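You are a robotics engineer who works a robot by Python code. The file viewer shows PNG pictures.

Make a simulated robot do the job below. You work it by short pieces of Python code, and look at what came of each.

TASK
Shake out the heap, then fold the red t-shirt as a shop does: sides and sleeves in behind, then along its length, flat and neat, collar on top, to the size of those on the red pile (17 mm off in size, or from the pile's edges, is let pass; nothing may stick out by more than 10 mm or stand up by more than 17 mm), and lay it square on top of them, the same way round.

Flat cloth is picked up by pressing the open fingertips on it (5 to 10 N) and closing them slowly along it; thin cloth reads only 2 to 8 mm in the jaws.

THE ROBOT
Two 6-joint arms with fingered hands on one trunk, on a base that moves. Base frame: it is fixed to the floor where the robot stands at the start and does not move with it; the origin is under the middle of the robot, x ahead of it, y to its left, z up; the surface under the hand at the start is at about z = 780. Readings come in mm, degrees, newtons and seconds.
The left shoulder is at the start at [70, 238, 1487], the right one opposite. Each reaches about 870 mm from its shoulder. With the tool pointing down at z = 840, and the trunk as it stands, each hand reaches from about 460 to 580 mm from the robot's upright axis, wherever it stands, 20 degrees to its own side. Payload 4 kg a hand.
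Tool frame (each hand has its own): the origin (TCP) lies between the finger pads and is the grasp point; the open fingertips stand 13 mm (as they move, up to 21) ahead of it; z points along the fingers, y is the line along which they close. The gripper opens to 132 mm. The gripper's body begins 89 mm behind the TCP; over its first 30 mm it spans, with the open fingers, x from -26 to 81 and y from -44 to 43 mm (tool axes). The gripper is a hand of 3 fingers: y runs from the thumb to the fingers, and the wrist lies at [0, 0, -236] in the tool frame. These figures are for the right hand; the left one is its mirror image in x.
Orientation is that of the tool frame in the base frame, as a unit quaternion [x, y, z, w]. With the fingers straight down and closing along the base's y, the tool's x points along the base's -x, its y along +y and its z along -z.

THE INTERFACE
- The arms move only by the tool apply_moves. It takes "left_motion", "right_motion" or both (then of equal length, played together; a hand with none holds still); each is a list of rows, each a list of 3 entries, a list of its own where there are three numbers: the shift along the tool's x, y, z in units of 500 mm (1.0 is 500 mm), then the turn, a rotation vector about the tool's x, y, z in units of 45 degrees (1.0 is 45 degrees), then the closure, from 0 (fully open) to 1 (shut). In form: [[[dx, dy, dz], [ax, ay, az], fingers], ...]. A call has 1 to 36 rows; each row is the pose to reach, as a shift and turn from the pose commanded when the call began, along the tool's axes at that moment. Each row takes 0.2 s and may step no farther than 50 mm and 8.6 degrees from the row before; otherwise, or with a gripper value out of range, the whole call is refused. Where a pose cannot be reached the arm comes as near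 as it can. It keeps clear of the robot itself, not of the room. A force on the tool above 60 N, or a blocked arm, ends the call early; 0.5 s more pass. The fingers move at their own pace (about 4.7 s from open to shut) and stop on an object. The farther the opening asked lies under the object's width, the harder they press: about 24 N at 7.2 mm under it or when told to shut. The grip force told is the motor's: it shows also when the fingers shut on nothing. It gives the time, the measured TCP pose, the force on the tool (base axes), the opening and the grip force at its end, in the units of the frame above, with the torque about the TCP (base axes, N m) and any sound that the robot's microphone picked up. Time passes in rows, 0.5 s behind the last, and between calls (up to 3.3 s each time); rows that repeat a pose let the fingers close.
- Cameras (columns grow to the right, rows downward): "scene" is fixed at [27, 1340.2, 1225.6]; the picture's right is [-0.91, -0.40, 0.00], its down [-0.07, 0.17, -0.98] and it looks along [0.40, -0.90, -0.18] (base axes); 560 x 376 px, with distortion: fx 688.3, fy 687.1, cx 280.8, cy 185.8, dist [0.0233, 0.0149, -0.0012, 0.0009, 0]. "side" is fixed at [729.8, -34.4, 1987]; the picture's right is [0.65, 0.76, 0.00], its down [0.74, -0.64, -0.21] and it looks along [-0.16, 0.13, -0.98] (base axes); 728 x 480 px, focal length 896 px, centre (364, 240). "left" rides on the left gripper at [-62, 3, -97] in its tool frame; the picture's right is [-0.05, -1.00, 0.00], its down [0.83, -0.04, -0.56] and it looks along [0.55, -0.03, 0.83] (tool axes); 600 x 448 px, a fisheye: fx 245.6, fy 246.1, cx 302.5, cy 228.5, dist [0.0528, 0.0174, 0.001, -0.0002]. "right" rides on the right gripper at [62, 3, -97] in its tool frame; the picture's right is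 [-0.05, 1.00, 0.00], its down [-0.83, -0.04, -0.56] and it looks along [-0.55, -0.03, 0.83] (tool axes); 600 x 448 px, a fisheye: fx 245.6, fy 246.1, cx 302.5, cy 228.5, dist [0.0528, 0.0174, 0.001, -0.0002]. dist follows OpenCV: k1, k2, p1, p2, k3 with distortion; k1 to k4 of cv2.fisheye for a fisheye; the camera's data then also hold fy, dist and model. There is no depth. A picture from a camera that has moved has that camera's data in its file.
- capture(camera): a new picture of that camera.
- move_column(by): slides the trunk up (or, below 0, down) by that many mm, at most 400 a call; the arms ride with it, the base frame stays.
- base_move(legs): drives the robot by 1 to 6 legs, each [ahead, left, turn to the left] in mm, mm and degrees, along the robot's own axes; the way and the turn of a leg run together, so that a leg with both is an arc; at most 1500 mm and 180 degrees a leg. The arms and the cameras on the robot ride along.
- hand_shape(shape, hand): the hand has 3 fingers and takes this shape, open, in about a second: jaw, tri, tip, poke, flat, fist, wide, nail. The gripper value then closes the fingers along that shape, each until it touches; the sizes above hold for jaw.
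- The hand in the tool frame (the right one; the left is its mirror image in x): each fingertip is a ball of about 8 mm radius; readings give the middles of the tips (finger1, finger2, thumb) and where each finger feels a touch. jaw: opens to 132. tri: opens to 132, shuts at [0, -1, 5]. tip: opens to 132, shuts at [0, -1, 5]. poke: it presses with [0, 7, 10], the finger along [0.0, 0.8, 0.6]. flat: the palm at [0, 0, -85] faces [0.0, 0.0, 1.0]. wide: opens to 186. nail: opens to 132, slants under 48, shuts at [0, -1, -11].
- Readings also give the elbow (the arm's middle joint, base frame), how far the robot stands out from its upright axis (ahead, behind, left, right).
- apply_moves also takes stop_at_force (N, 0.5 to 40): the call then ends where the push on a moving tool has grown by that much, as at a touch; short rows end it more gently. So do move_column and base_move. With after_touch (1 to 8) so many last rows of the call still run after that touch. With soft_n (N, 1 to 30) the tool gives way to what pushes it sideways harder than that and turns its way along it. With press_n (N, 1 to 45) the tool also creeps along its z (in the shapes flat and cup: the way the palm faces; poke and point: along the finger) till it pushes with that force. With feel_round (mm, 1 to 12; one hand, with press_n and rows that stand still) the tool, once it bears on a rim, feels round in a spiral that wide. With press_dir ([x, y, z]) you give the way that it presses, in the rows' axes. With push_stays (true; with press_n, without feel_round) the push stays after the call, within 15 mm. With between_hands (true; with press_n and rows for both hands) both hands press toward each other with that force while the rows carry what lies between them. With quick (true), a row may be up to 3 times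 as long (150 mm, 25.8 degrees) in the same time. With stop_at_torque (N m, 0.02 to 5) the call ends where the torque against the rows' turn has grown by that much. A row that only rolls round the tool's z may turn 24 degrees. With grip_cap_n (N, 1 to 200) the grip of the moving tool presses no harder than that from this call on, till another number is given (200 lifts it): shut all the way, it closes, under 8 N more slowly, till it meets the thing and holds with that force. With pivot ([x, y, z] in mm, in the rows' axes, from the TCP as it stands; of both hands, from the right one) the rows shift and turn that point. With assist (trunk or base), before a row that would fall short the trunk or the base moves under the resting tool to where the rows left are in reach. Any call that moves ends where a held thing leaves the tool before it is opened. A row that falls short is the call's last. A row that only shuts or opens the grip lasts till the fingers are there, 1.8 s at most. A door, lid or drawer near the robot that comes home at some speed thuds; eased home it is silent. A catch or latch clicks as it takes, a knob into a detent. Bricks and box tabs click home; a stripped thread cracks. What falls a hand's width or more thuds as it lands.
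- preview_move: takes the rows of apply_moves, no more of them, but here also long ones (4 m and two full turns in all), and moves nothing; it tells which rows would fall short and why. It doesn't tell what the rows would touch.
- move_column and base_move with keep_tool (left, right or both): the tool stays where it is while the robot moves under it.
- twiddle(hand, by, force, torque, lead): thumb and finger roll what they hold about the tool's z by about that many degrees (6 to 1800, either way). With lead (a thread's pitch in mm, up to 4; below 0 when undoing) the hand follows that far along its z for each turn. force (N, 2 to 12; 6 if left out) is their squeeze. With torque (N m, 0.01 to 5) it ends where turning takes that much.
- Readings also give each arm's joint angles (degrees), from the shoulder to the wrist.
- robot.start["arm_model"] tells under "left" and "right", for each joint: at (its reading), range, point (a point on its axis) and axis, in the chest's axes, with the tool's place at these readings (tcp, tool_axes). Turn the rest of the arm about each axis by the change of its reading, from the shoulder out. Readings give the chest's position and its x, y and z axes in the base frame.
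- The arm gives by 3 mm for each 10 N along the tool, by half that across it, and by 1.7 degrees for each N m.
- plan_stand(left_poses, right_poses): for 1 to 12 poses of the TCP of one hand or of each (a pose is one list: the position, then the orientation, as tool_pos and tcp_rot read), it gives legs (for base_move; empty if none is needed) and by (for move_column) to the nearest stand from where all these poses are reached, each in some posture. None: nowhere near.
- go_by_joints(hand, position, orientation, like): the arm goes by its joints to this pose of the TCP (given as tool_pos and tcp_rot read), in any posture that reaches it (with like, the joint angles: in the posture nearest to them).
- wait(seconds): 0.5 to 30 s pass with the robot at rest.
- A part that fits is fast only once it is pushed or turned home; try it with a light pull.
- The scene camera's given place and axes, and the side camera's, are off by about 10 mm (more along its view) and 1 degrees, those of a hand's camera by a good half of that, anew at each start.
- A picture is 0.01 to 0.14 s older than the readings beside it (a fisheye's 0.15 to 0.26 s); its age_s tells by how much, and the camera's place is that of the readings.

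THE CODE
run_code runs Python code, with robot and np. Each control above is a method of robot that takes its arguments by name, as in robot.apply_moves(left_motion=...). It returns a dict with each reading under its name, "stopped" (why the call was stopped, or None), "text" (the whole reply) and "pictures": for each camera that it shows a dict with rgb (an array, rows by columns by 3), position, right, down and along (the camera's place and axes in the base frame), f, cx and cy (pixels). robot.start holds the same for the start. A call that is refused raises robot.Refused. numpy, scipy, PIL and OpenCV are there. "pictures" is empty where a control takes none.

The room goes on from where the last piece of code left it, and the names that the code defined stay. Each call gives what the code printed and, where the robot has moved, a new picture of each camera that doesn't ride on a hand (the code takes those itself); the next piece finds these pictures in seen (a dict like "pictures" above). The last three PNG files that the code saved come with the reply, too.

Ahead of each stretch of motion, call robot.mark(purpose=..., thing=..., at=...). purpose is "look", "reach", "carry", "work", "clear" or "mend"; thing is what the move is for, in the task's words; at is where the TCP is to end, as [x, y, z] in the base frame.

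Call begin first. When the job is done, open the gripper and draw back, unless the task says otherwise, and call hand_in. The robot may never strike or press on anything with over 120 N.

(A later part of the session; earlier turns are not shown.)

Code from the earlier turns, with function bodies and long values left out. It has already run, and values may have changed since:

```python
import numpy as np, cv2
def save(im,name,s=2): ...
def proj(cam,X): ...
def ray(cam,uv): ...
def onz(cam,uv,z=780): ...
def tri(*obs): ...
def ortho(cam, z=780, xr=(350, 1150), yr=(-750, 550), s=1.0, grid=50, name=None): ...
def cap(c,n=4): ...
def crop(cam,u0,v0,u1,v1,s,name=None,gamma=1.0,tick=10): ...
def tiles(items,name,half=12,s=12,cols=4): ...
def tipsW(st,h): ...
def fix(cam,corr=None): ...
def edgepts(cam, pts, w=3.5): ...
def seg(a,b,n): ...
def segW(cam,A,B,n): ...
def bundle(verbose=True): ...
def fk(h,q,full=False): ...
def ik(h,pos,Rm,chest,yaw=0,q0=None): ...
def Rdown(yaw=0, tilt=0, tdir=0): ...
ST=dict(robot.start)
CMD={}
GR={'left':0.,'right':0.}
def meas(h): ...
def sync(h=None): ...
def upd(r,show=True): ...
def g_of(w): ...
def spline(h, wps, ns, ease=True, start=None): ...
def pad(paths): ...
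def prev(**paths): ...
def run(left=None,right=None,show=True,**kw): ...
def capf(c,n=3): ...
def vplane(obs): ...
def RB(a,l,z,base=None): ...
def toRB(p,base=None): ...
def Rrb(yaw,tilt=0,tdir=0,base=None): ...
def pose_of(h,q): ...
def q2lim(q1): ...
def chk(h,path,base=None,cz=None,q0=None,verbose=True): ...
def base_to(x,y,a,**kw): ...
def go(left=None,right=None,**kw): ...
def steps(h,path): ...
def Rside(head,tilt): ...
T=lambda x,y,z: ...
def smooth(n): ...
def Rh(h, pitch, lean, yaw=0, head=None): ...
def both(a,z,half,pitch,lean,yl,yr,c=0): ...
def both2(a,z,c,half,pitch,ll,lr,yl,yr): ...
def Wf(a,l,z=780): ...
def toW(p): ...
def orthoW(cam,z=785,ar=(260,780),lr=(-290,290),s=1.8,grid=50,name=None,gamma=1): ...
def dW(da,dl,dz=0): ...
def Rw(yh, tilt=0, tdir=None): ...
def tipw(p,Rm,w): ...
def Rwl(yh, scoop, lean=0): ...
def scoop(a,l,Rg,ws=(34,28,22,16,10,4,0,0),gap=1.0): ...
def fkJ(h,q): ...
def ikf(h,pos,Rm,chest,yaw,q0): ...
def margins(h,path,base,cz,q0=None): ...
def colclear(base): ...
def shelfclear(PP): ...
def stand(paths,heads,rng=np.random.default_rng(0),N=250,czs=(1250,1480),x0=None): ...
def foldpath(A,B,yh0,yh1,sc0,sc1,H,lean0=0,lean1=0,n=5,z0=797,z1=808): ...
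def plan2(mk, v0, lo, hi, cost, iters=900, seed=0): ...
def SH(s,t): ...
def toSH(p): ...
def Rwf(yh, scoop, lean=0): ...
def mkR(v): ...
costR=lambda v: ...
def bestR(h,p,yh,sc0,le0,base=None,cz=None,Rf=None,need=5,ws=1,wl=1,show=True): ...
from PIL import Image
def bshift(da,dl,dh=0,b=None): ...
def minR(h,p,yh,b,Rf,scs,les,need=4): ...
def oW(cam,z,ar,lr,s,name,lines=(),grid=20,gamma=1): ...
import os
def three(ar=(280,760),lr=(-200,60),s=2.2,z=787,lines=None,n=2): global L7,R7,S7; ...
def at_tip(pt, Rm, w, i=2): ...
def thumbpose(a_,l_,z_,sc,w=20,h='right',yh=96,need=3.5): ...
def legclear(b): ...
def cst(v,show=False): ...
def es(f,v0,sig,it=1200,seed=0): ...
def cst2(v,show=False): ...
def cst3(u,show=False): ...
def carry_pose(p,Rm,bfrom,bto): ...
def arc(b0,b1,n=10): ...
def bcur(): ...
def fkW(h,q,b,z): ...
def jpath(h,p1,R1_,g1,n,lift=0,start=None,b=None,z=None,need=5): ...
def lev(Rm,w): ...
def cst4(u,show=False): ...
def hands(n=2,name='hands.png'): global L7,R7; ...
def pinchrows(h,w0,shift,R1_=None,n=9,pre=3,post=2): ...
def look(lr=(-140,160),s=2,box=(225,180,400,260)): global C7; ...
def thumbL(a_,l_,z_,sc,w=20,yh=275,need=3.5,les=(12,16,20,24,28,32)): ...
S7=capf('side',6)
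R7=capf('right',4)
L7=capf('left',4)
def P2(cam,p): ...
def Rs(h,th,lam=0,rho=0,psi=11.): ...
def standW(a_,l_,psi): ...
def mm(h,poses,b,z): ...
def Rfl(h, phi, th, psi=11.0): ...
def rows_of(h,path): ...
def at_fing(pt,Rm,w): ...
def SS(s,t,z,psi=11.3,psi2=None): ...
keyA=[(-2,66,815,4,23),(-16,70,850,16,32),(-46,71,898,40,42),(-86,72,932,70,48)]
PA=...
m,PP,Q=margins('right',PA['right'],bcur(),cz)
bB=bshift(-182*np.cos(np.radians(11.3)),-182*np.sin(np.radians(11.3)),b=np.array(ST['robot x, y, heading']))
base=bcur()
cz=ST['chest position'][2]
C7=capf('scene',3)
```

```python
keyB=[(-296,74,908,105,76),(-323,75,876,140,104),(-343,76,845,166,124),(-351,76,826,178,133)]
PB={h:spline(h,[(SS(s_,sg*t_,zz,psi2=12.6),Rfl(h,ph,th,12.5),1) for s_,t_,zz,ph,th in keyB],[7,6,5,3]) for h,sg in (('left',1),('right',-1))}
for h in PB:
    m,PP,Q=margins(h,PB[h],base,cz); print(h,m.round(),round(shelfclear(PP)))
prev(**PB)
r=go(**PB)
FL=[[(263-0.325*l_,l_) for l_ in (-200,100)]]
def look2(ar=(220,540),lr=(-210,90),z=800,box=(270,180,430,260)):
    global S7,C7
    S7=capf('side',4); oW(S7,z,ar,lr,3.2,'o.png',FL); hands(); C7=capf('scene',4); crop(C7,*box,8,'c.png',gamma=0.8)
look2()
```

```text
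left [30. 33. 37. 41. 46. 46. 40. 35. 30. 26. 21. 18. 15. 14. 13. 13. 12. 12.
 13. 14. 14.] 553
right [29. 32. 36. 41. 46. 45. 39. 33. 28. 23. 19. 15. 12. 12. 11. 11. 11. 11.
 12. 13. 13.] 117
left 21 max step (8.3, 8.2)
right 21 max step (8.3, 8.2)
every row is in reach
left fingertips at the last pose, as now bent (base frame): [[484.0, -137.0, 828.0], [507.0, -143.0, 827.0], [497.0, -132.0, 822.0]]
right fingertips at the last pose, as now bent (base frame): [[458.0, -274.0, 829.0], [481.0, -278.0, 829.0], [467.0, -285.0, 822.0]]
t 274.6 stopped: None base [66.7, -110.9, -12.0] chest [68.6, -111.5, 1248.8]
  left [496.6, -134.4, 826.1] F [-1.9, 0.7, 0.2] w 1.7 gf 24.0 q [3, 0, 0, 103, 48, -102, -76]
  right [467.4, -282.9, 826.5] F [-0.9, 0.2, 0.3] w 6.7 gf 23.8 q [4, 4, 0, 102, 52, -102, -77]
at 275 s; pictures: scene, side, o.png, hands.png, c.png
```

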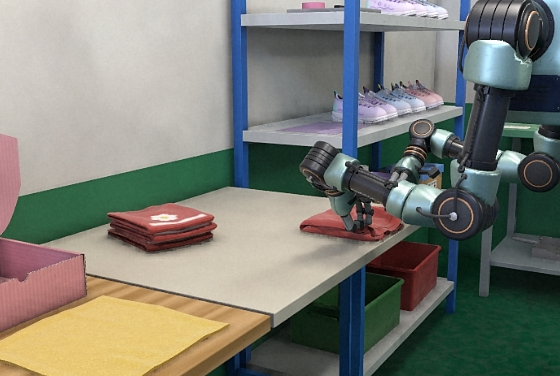

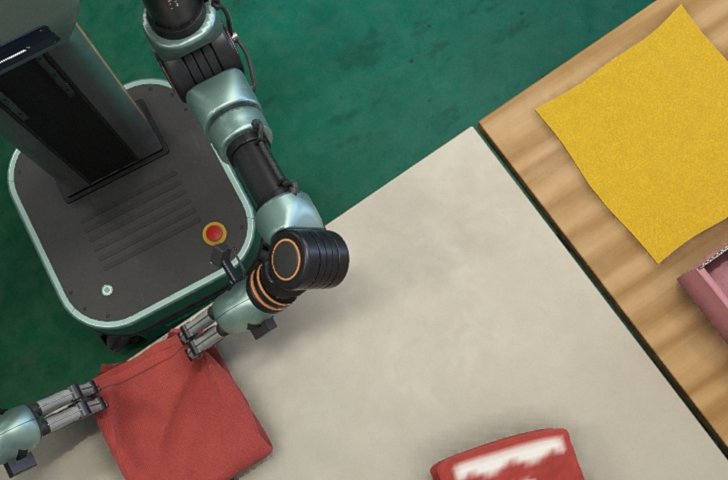

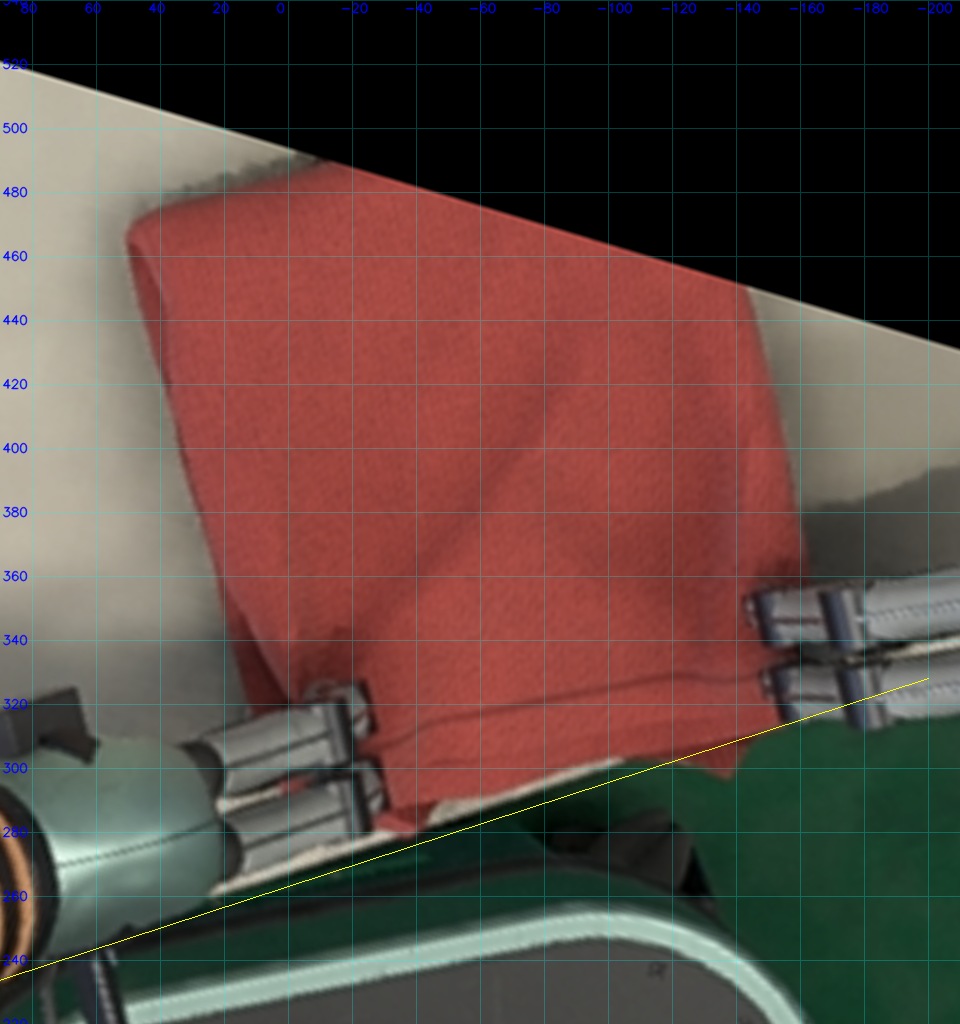

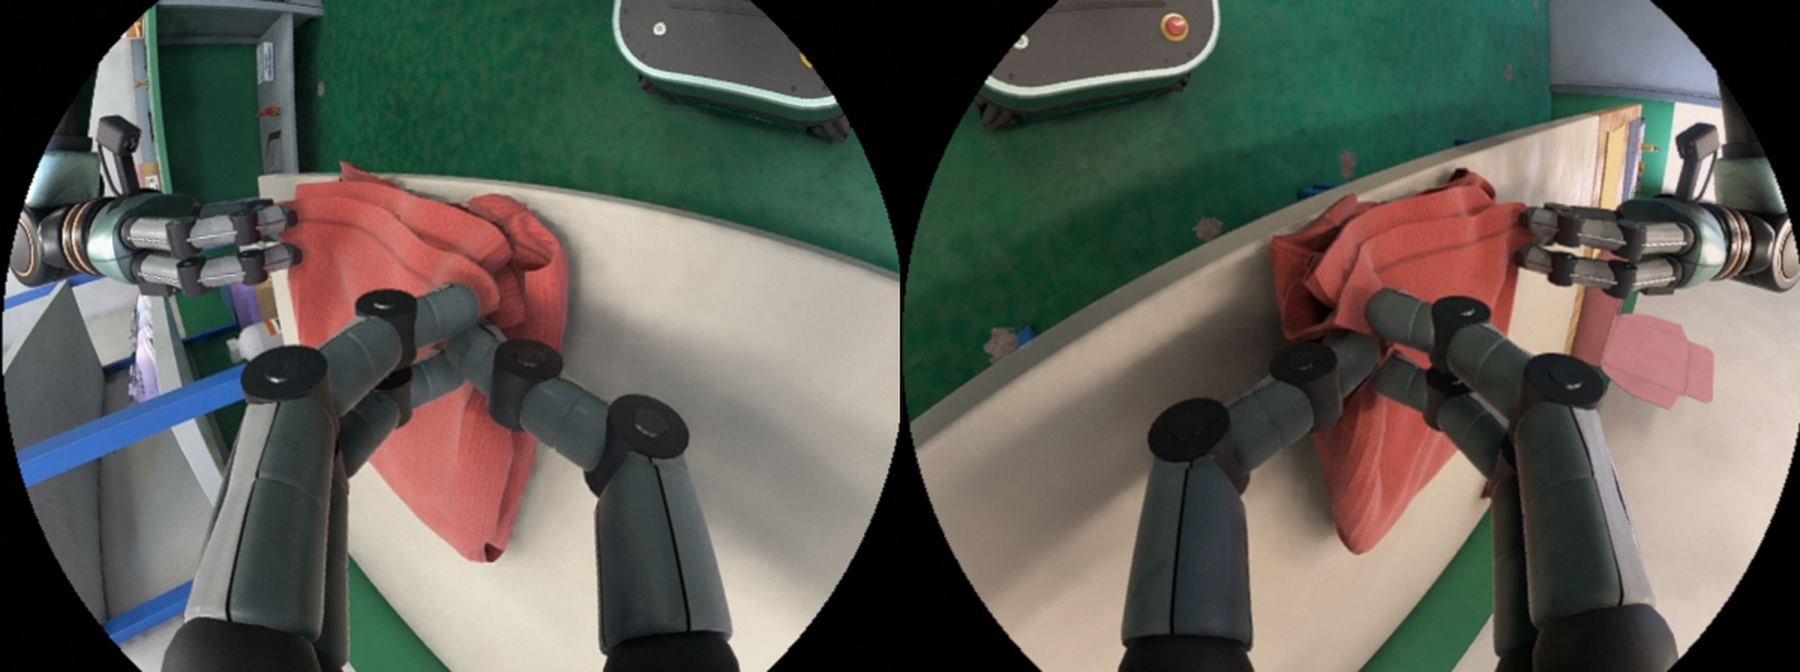

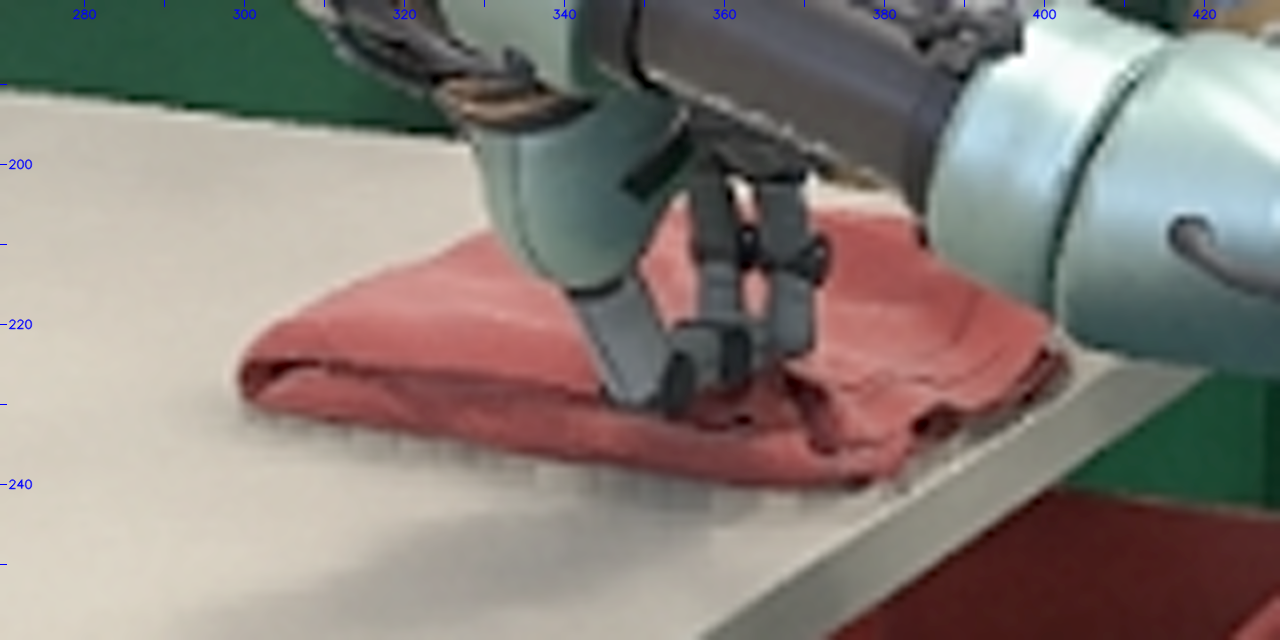

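```python
L9=capf('left',5); R9=capf('right',5)
crop(R9,225,100,440,390,4,'r.png',gamma=0.7); crop(L9,180,100,400,390,4,'l.png',gamma=0.7)
print(toW(L9['position']),L9['position'][2],toW(R9['position']),R9['position'][2],toW(meas('left')[0]),toW(meas('right')[0]))
```

```text
[239.18006314  45.70062165] 898.1813707627006 [ 297.31980456 -234.03292021] 894.0177874602335 [311.58905818  -3.0114486 ] [ 344.54095529 -150.72421879]
at 275 s; pictures: r.png, l.png
```

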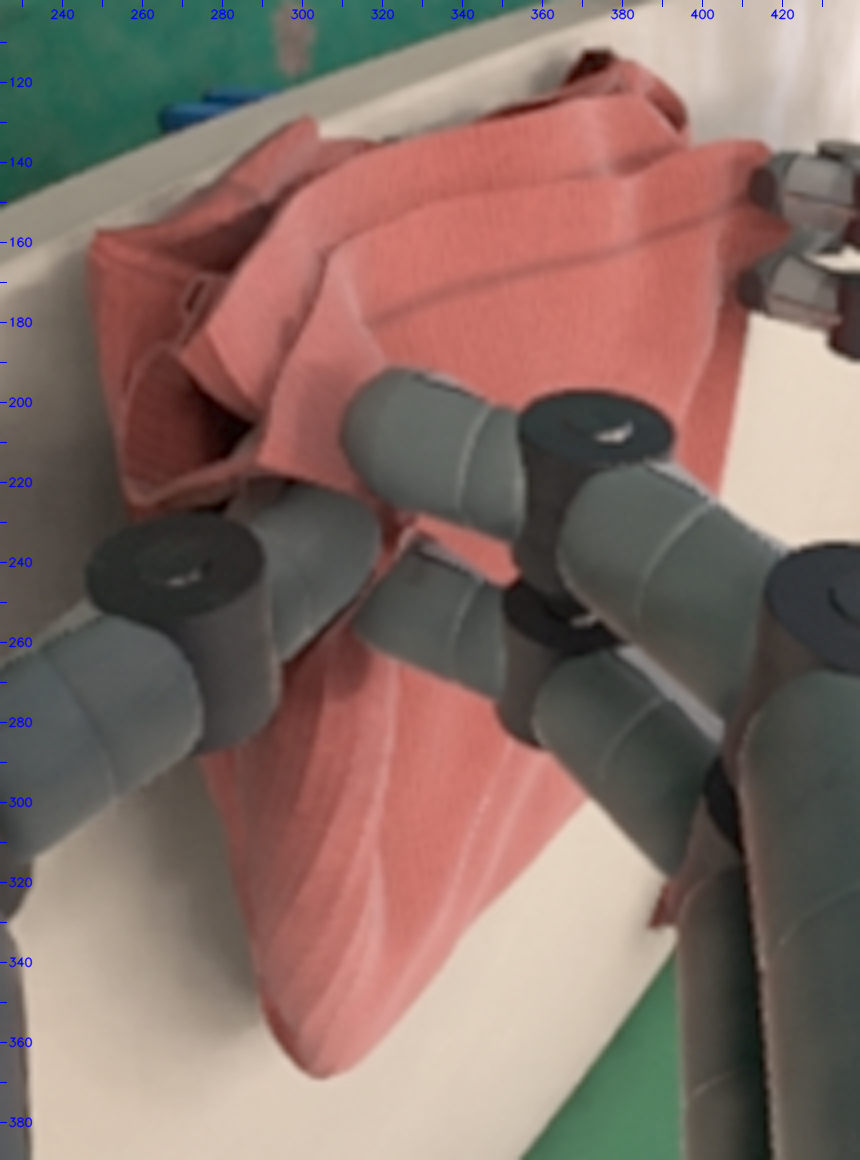

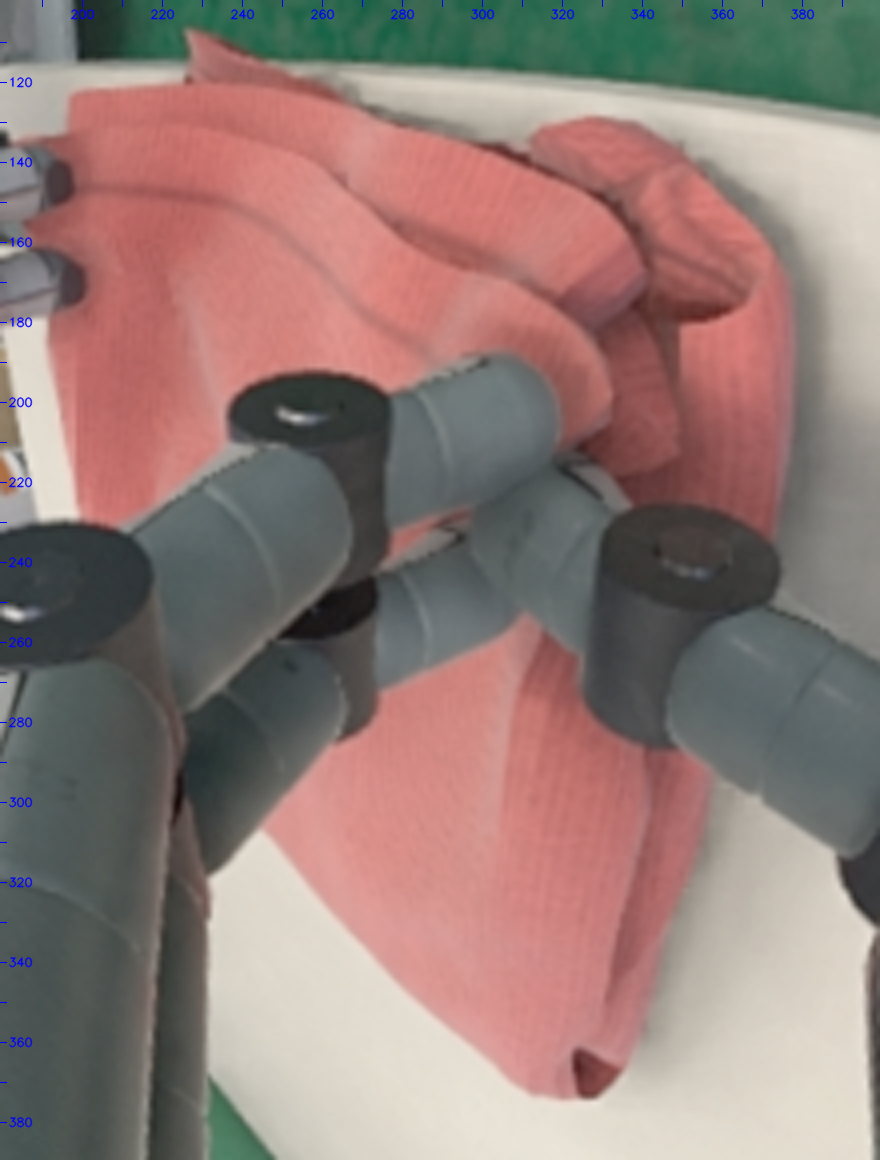

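```python
def Rt(h,th,psi=13,lam=0): return Rs(h,th,lam,180-0,psi) if False else Rfl(h,180,180-th,psi)   # thumb outer and low, tilt th from upright
def TT(p,ds=0,dt=0,z=None,psi=13.):
    c,s_=np.cos(np.radians(psi)),np.sin(np.radians(psi)); q=np.array(p,float)+dW(ds*c-dt*s_,ds*s_+dt*c)
    if z is not None: q[2]=z
    return q
P={}
for h,sg in (('left',1),('right',-1)):
    p0=CMD[h][0]; dl=3
    P[h]=spline(h,[(TT(p0,1,dl,818),Rt(h,42),1),(TT(p0,1,dl+sg*3,820),Rt(h,42),g_of(15)),(TT(p0,4,dl+sg*16,832),Rt(h,40),g_of(16)),(TT(p0,22,dl+sg*8,858),Rt(h,36),g_of(14))],[2,4,2,4])
    print(margins(h,P[h],base,cz)[0].round())
robot.mark(purpose='clear',thing='hem corners of the red t-shirt',at=P['left'][-1][0].round().tolist())
r=go(**P)
look2()
```

```text
[14. 14. 13. 13. 13. 13. 12. 10.  8.  6.  5.  4.]
[13. 13. 12. 12. 12. 12. 11.  9.  7.  5.  4.  3.]
t 277.7 stopped: None base [66.7, -110.9, -12.0] chest [68.9, -111.4, 1248.8]
  left [520.7, -127.1, 858.1] F [-2.1, 0.5, 0.1] w 13.4 gf 0.0 q [9, -5, 0, 108, 34, -111, -74]
  right [487.8, -291.9, 858.3] F [-0.9, 0.6, 0.2] w 14.4 gf 0.1 q [10, -2, 0, 106, 37, -112, -75]
at 278 s; pictures: scene, side, o.png, hands.png, c.png
```

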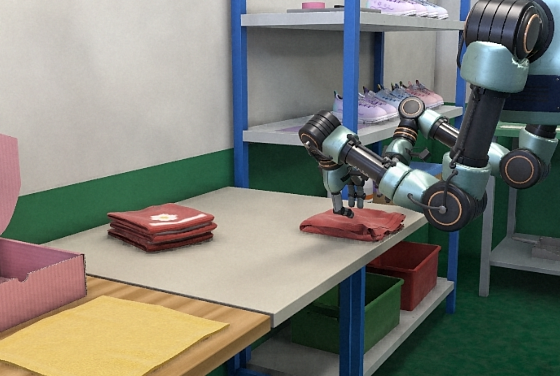

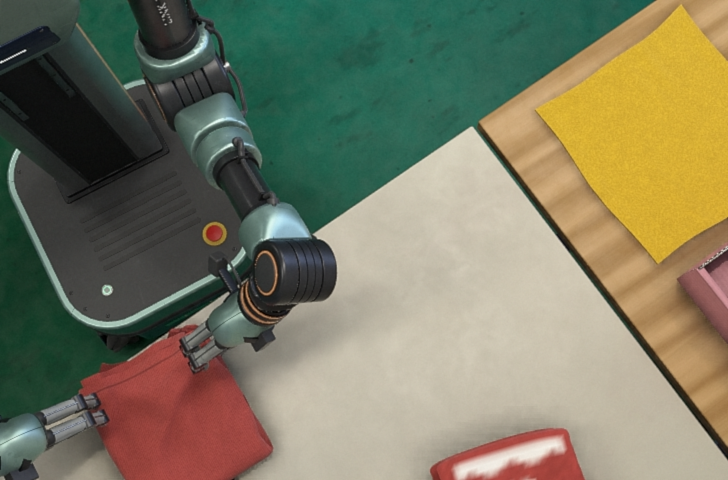

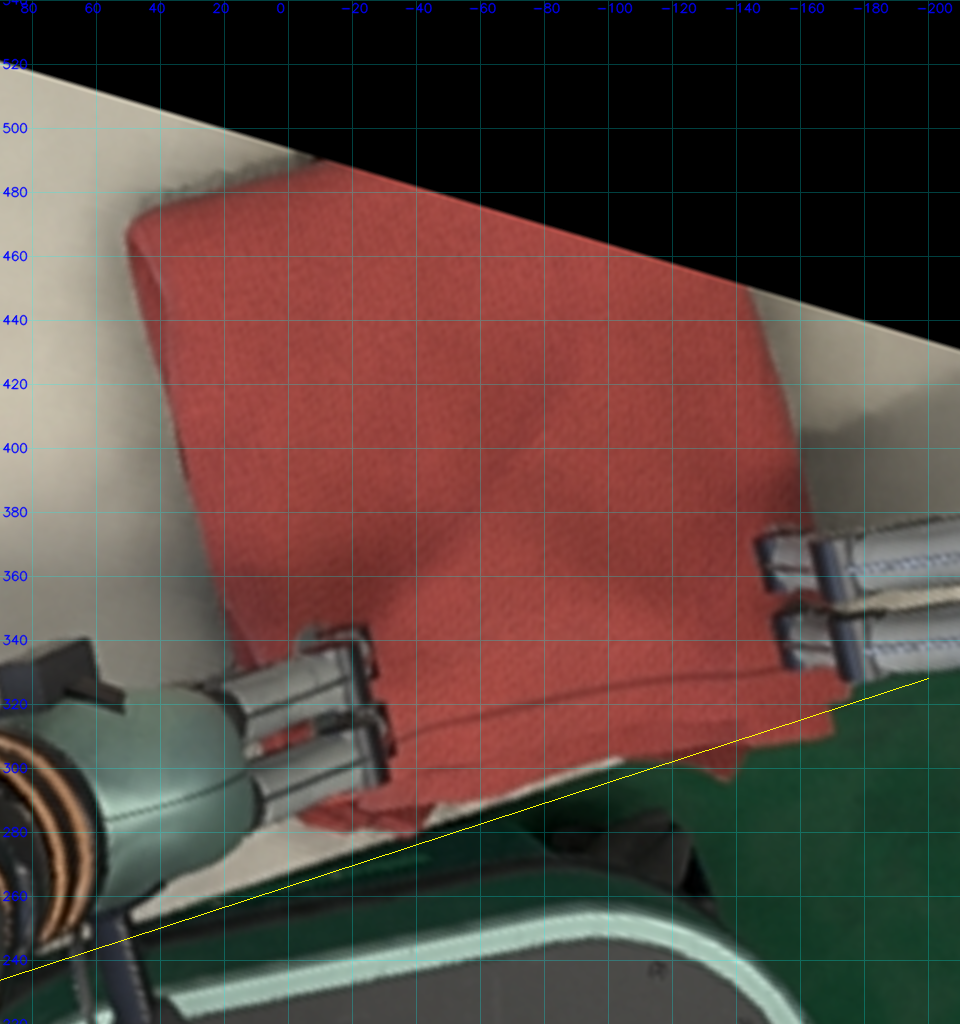

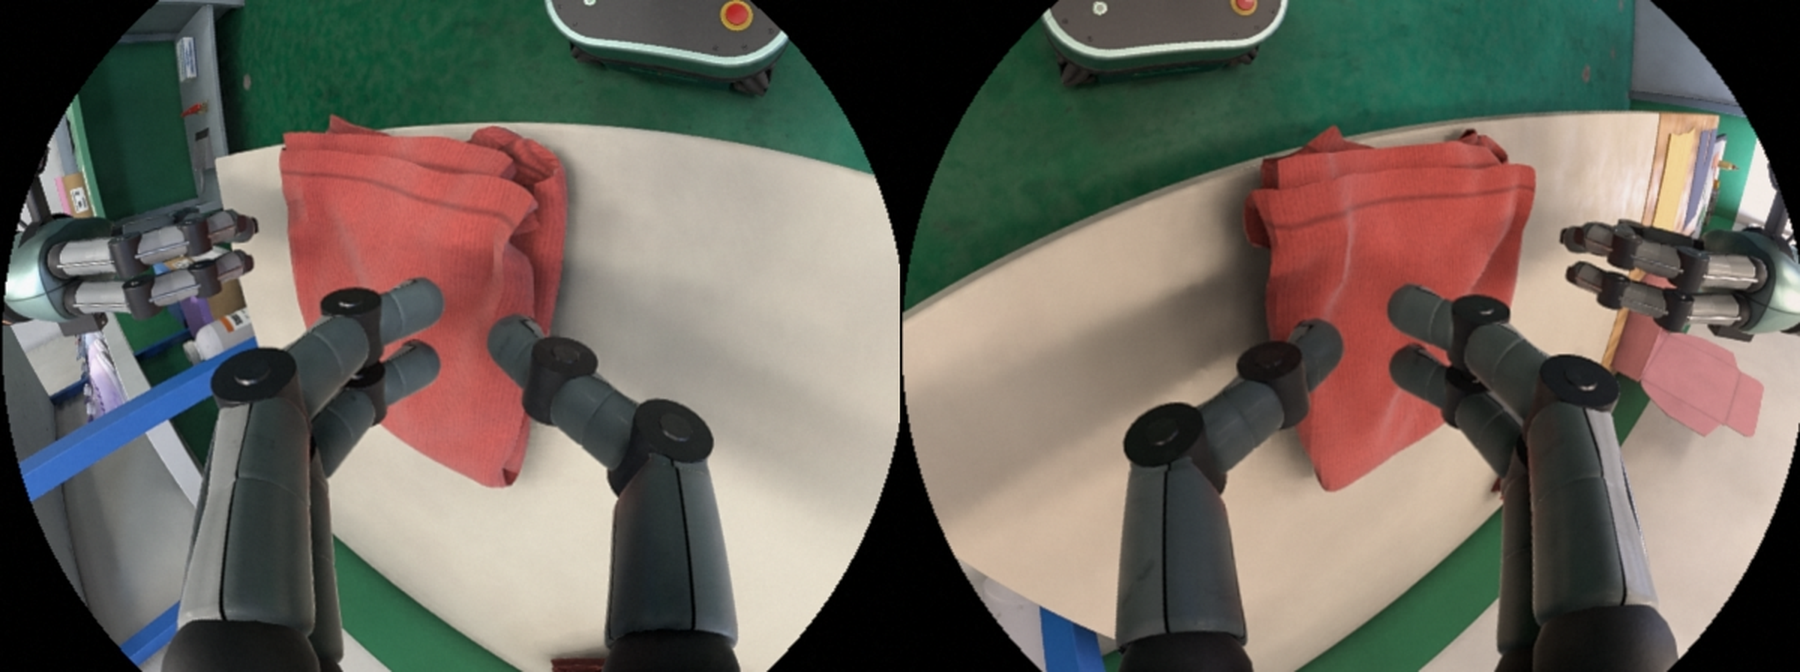

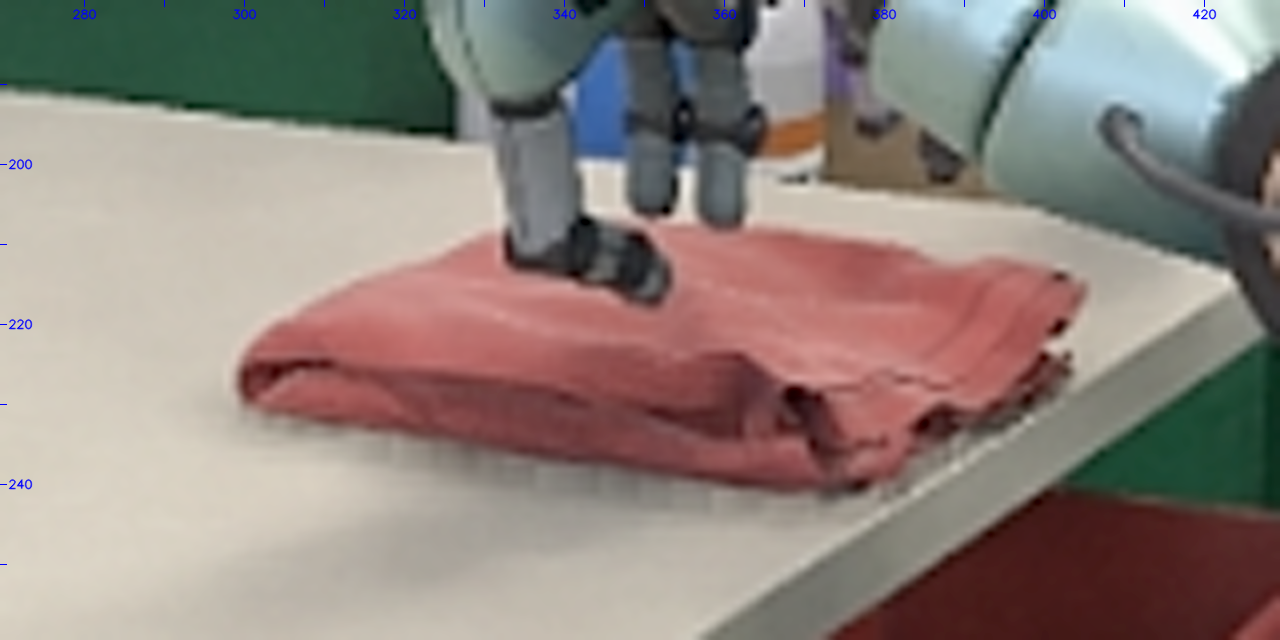

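```python
L9=capf('left',5); R9=capf('right',5); S9=capf('side',5); C9=capf('scene',5)
crop(R9,205,65,440,340,4,'r.png',gamma=0.7); crop(L9,170,65,400,340,4,'l.png',gamma=0.7)
ims=[np.array(oW(c_,z_,(250,540),(-210,90),2.2,'tmp.png',FL)) for c_,z_ in ((L9,780),(R9,780))]; os.remove('tmp.png'); Image.fromarray(np.hstack(ims)).save('o.png')
```

```text
at 278 s; pictures: r.png, l.png, o.png
```

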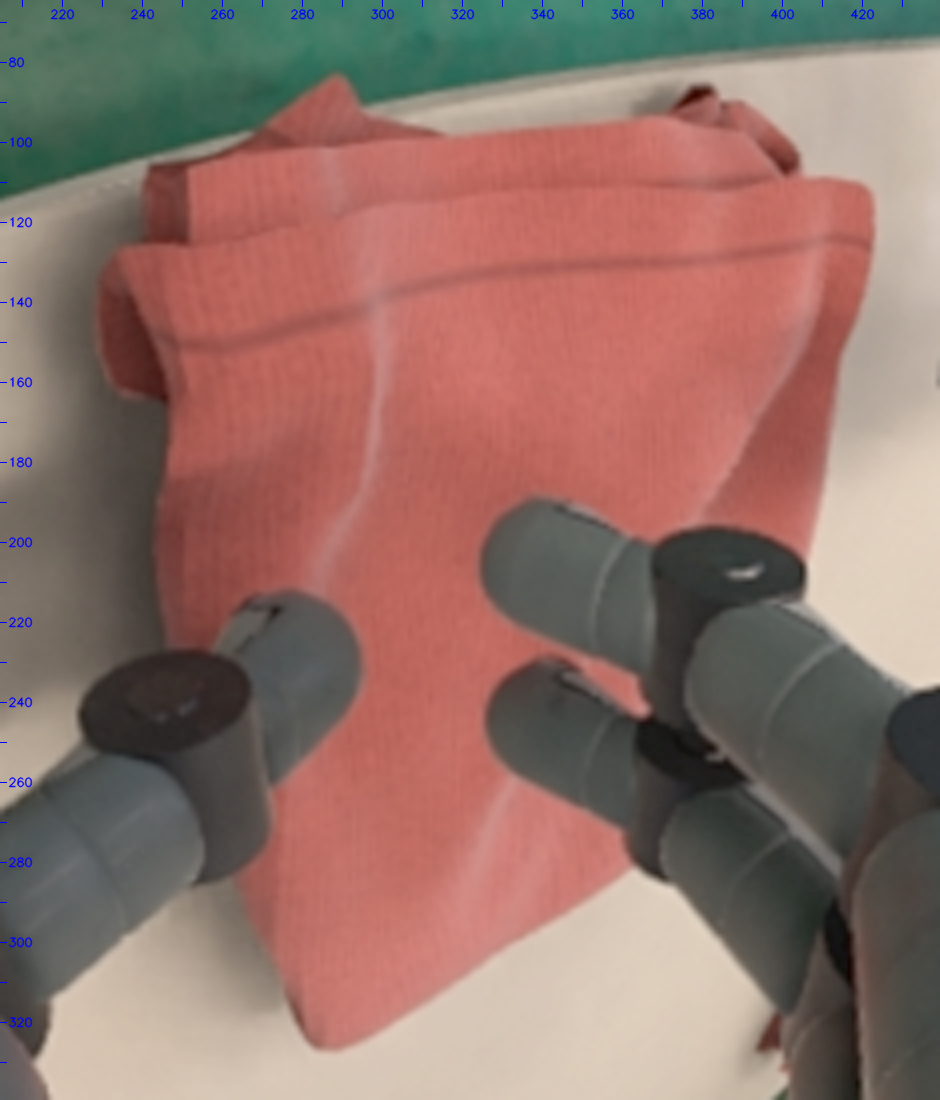

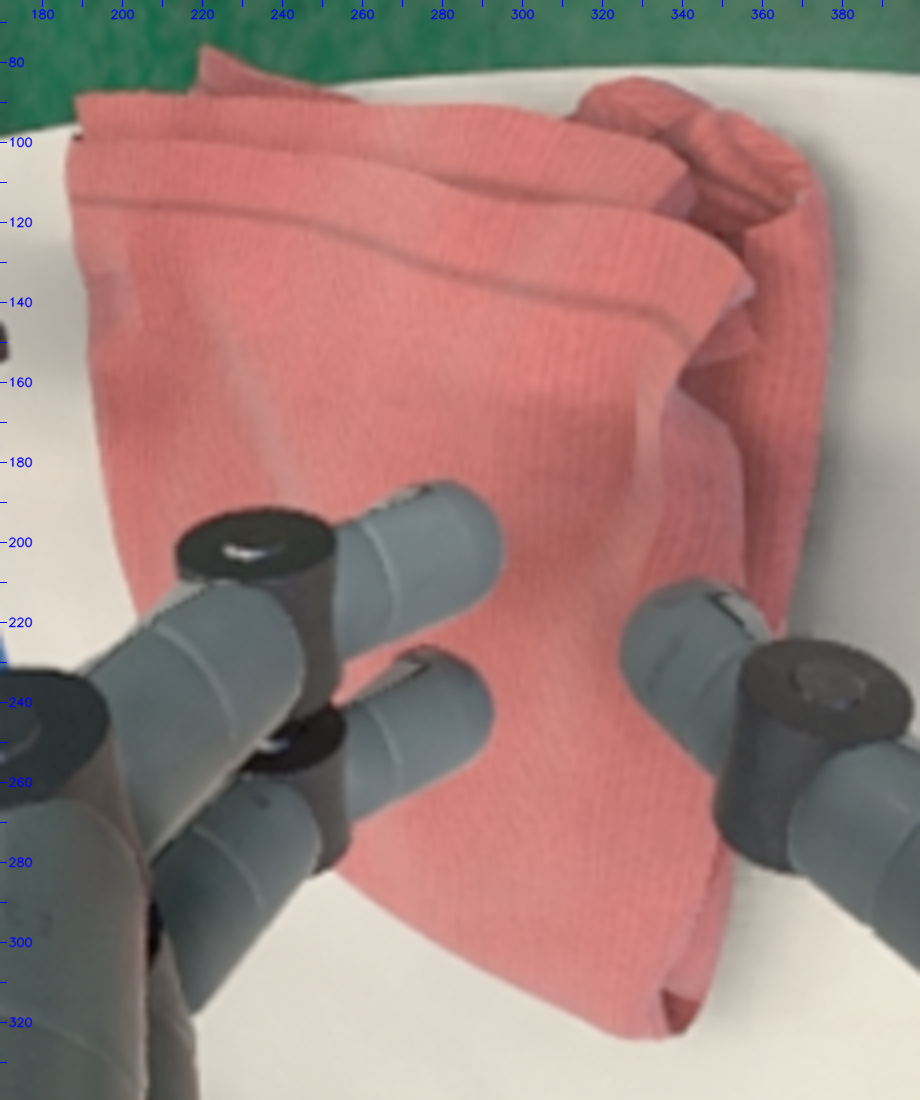

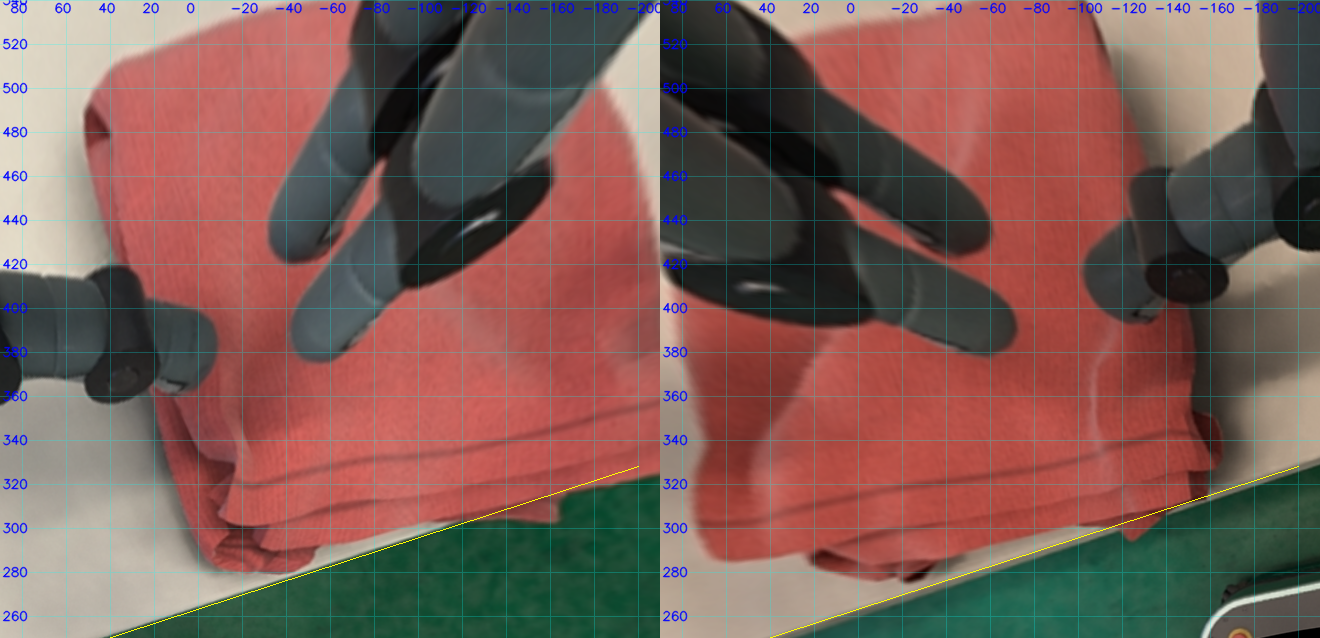

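```python
th=35
def TP(h,a_,l_,z_,th_=th,w=14,psi=13,g=None):
    Rm=Rt(h,th_,psi); return (at_tip(Wf(a_,l_,z_),Rm,w),Rm,g_of(w) if g is None else g)
pl=spline('left',[TP('left',346,-13,832),TP('left',346,-10,810)],[3,3])
pr=spline('right',[TP('right',372,-142,834),TP('right',374,-132,810)],[3,3])
print(margins('left',pl,base,cz)[0].round(),margins('right',pr,base,cz)[0].round())
dl_=spline('left',[TP('left',295,-23,806,psi=17)],[10],start=TP('left',346,-10,806)); dr_=spline('right',[TP('right',335,-141,806,psi=17)],[10],start=TP('right',374,-132,806))
print(margins('left',dl_,base,cz)[0].round(),margins('right',dr_,base,cz)[0].round())
print(np.hypot(346-374,-10+132),np.hypot(295-335,-23+141),np.degrees(np.arctan2(28,122)),np.degrees(np.arctan2(40,118)))
```

```text
[  4.  -2. -10.  -9.  -7.  -6.] [3. 4. 5. 6. 6. 5.]
[ -6.  -7.  -8. -10. -11. -13. -14. -16. -18. -18.] [6. 5. 5. 5. 4. 4. 4. 3. 3. 3.]
125.1718818265508 124.59534501738017 12.925999124705953 18.72578784527256
at 278 s; pictures: none, as the robot has not moved
```

```python
for thL in (42,45,48):
    print(thL,margins('left',[TP('left',346,-13,832,thL),TP('left',346,-10,808,thL),TP('left',297,-22,806,thL+2,psi=17)],base,cz)[0].round())
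```

```text
42 [6. 9. 6.]
45 [12. 14. 13.]
48 [14. 17. 20.]
at 278 s; pictures: none, as the robot has not moved
```

```python
pl=spline('left',[TP('left',346,-14,832,42),TP('left',346,-12,810,42)],[3,3])
pr=spline('right',[TP('right',372,-142,834,36),TP('right',374,-132,810,36)],[3,3])
robot.mark(purpose='work',thing='folded red t-shirt, slid to the table edge',at=TP('left',296,-24,806,44)[0].round().tolist())
r=go(left=pl,right=pr)
pl=[(*CMD['left'],GR['left'])]*4+spline('left',[TP('left',296,-24,810,44,psi=17)],[9])
pr=[(*CMD['right'],GR['right'])]*4+spline('right',[TP('right',335,-141,810,37,psi=17)],[9])
print(margins('left',pl,base,cz)[0].round(),margins('right',pr,base,cz)[0].round())
r=go(left=pl,right=pr,press_n=4,press_dir=[0,-float(np.sin(np.radians(39))),float(np.cos(np.radians(39)))])
print([toW(tipw(*meas(h),14)[2]).round().tolist()+[tipw(*meas(h),14)[2][2].round()] for h in ('left','right')])
look2(ar=(190,510),box=(290,180,450,260))
```

```text
t 279.4 stopped: None base [66.7, -110.9, -12.0] chest [68.9, -111.4, 1248.8]
  left [523.1, -165.7, 823.7] F [-2.2, 0.8, 0.3] w 13.4 gf 0.0 q [8, -8, 0, 99, 36, -102, -79]
  right [504.1, -266.7, 822.4] F [-0.9, 0.3, 0.3] w 13.2 gf 0.0 q [10, -7, 0, 99, 30, -107, -80]
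[7. 7. 7. 7. 7. 7. 7. 6. 6. 6. 5. 5. 5.] [8. 8. 8. 8. 8. 8. 8. 7. 7. 6. 6. 6. 5.]
t 282.5 stopped: None base [66.7, -110.9, -12.0] chest [68.2, -111.1, 1248.8]
  left [472.8, -156.6, 812.4] F [-1.2, 0.6, 1.7] w 14.2 gf 0.1 q [-4, -8, 0, 109, 36, -99, -78]
  right [463.4, -260.4, 809.1] F [0.0, 0.7, 2.4] w 13.4 gf 0.2 q [4, -6, 0, 104, 32, -108, -85]
[[296.0, -24.0, np.float64(799.0)], [335.0, -142.0, np.float64(797.0)]]
at 283 s; pictures: scene, side, o.png, hands.png, c.png
```

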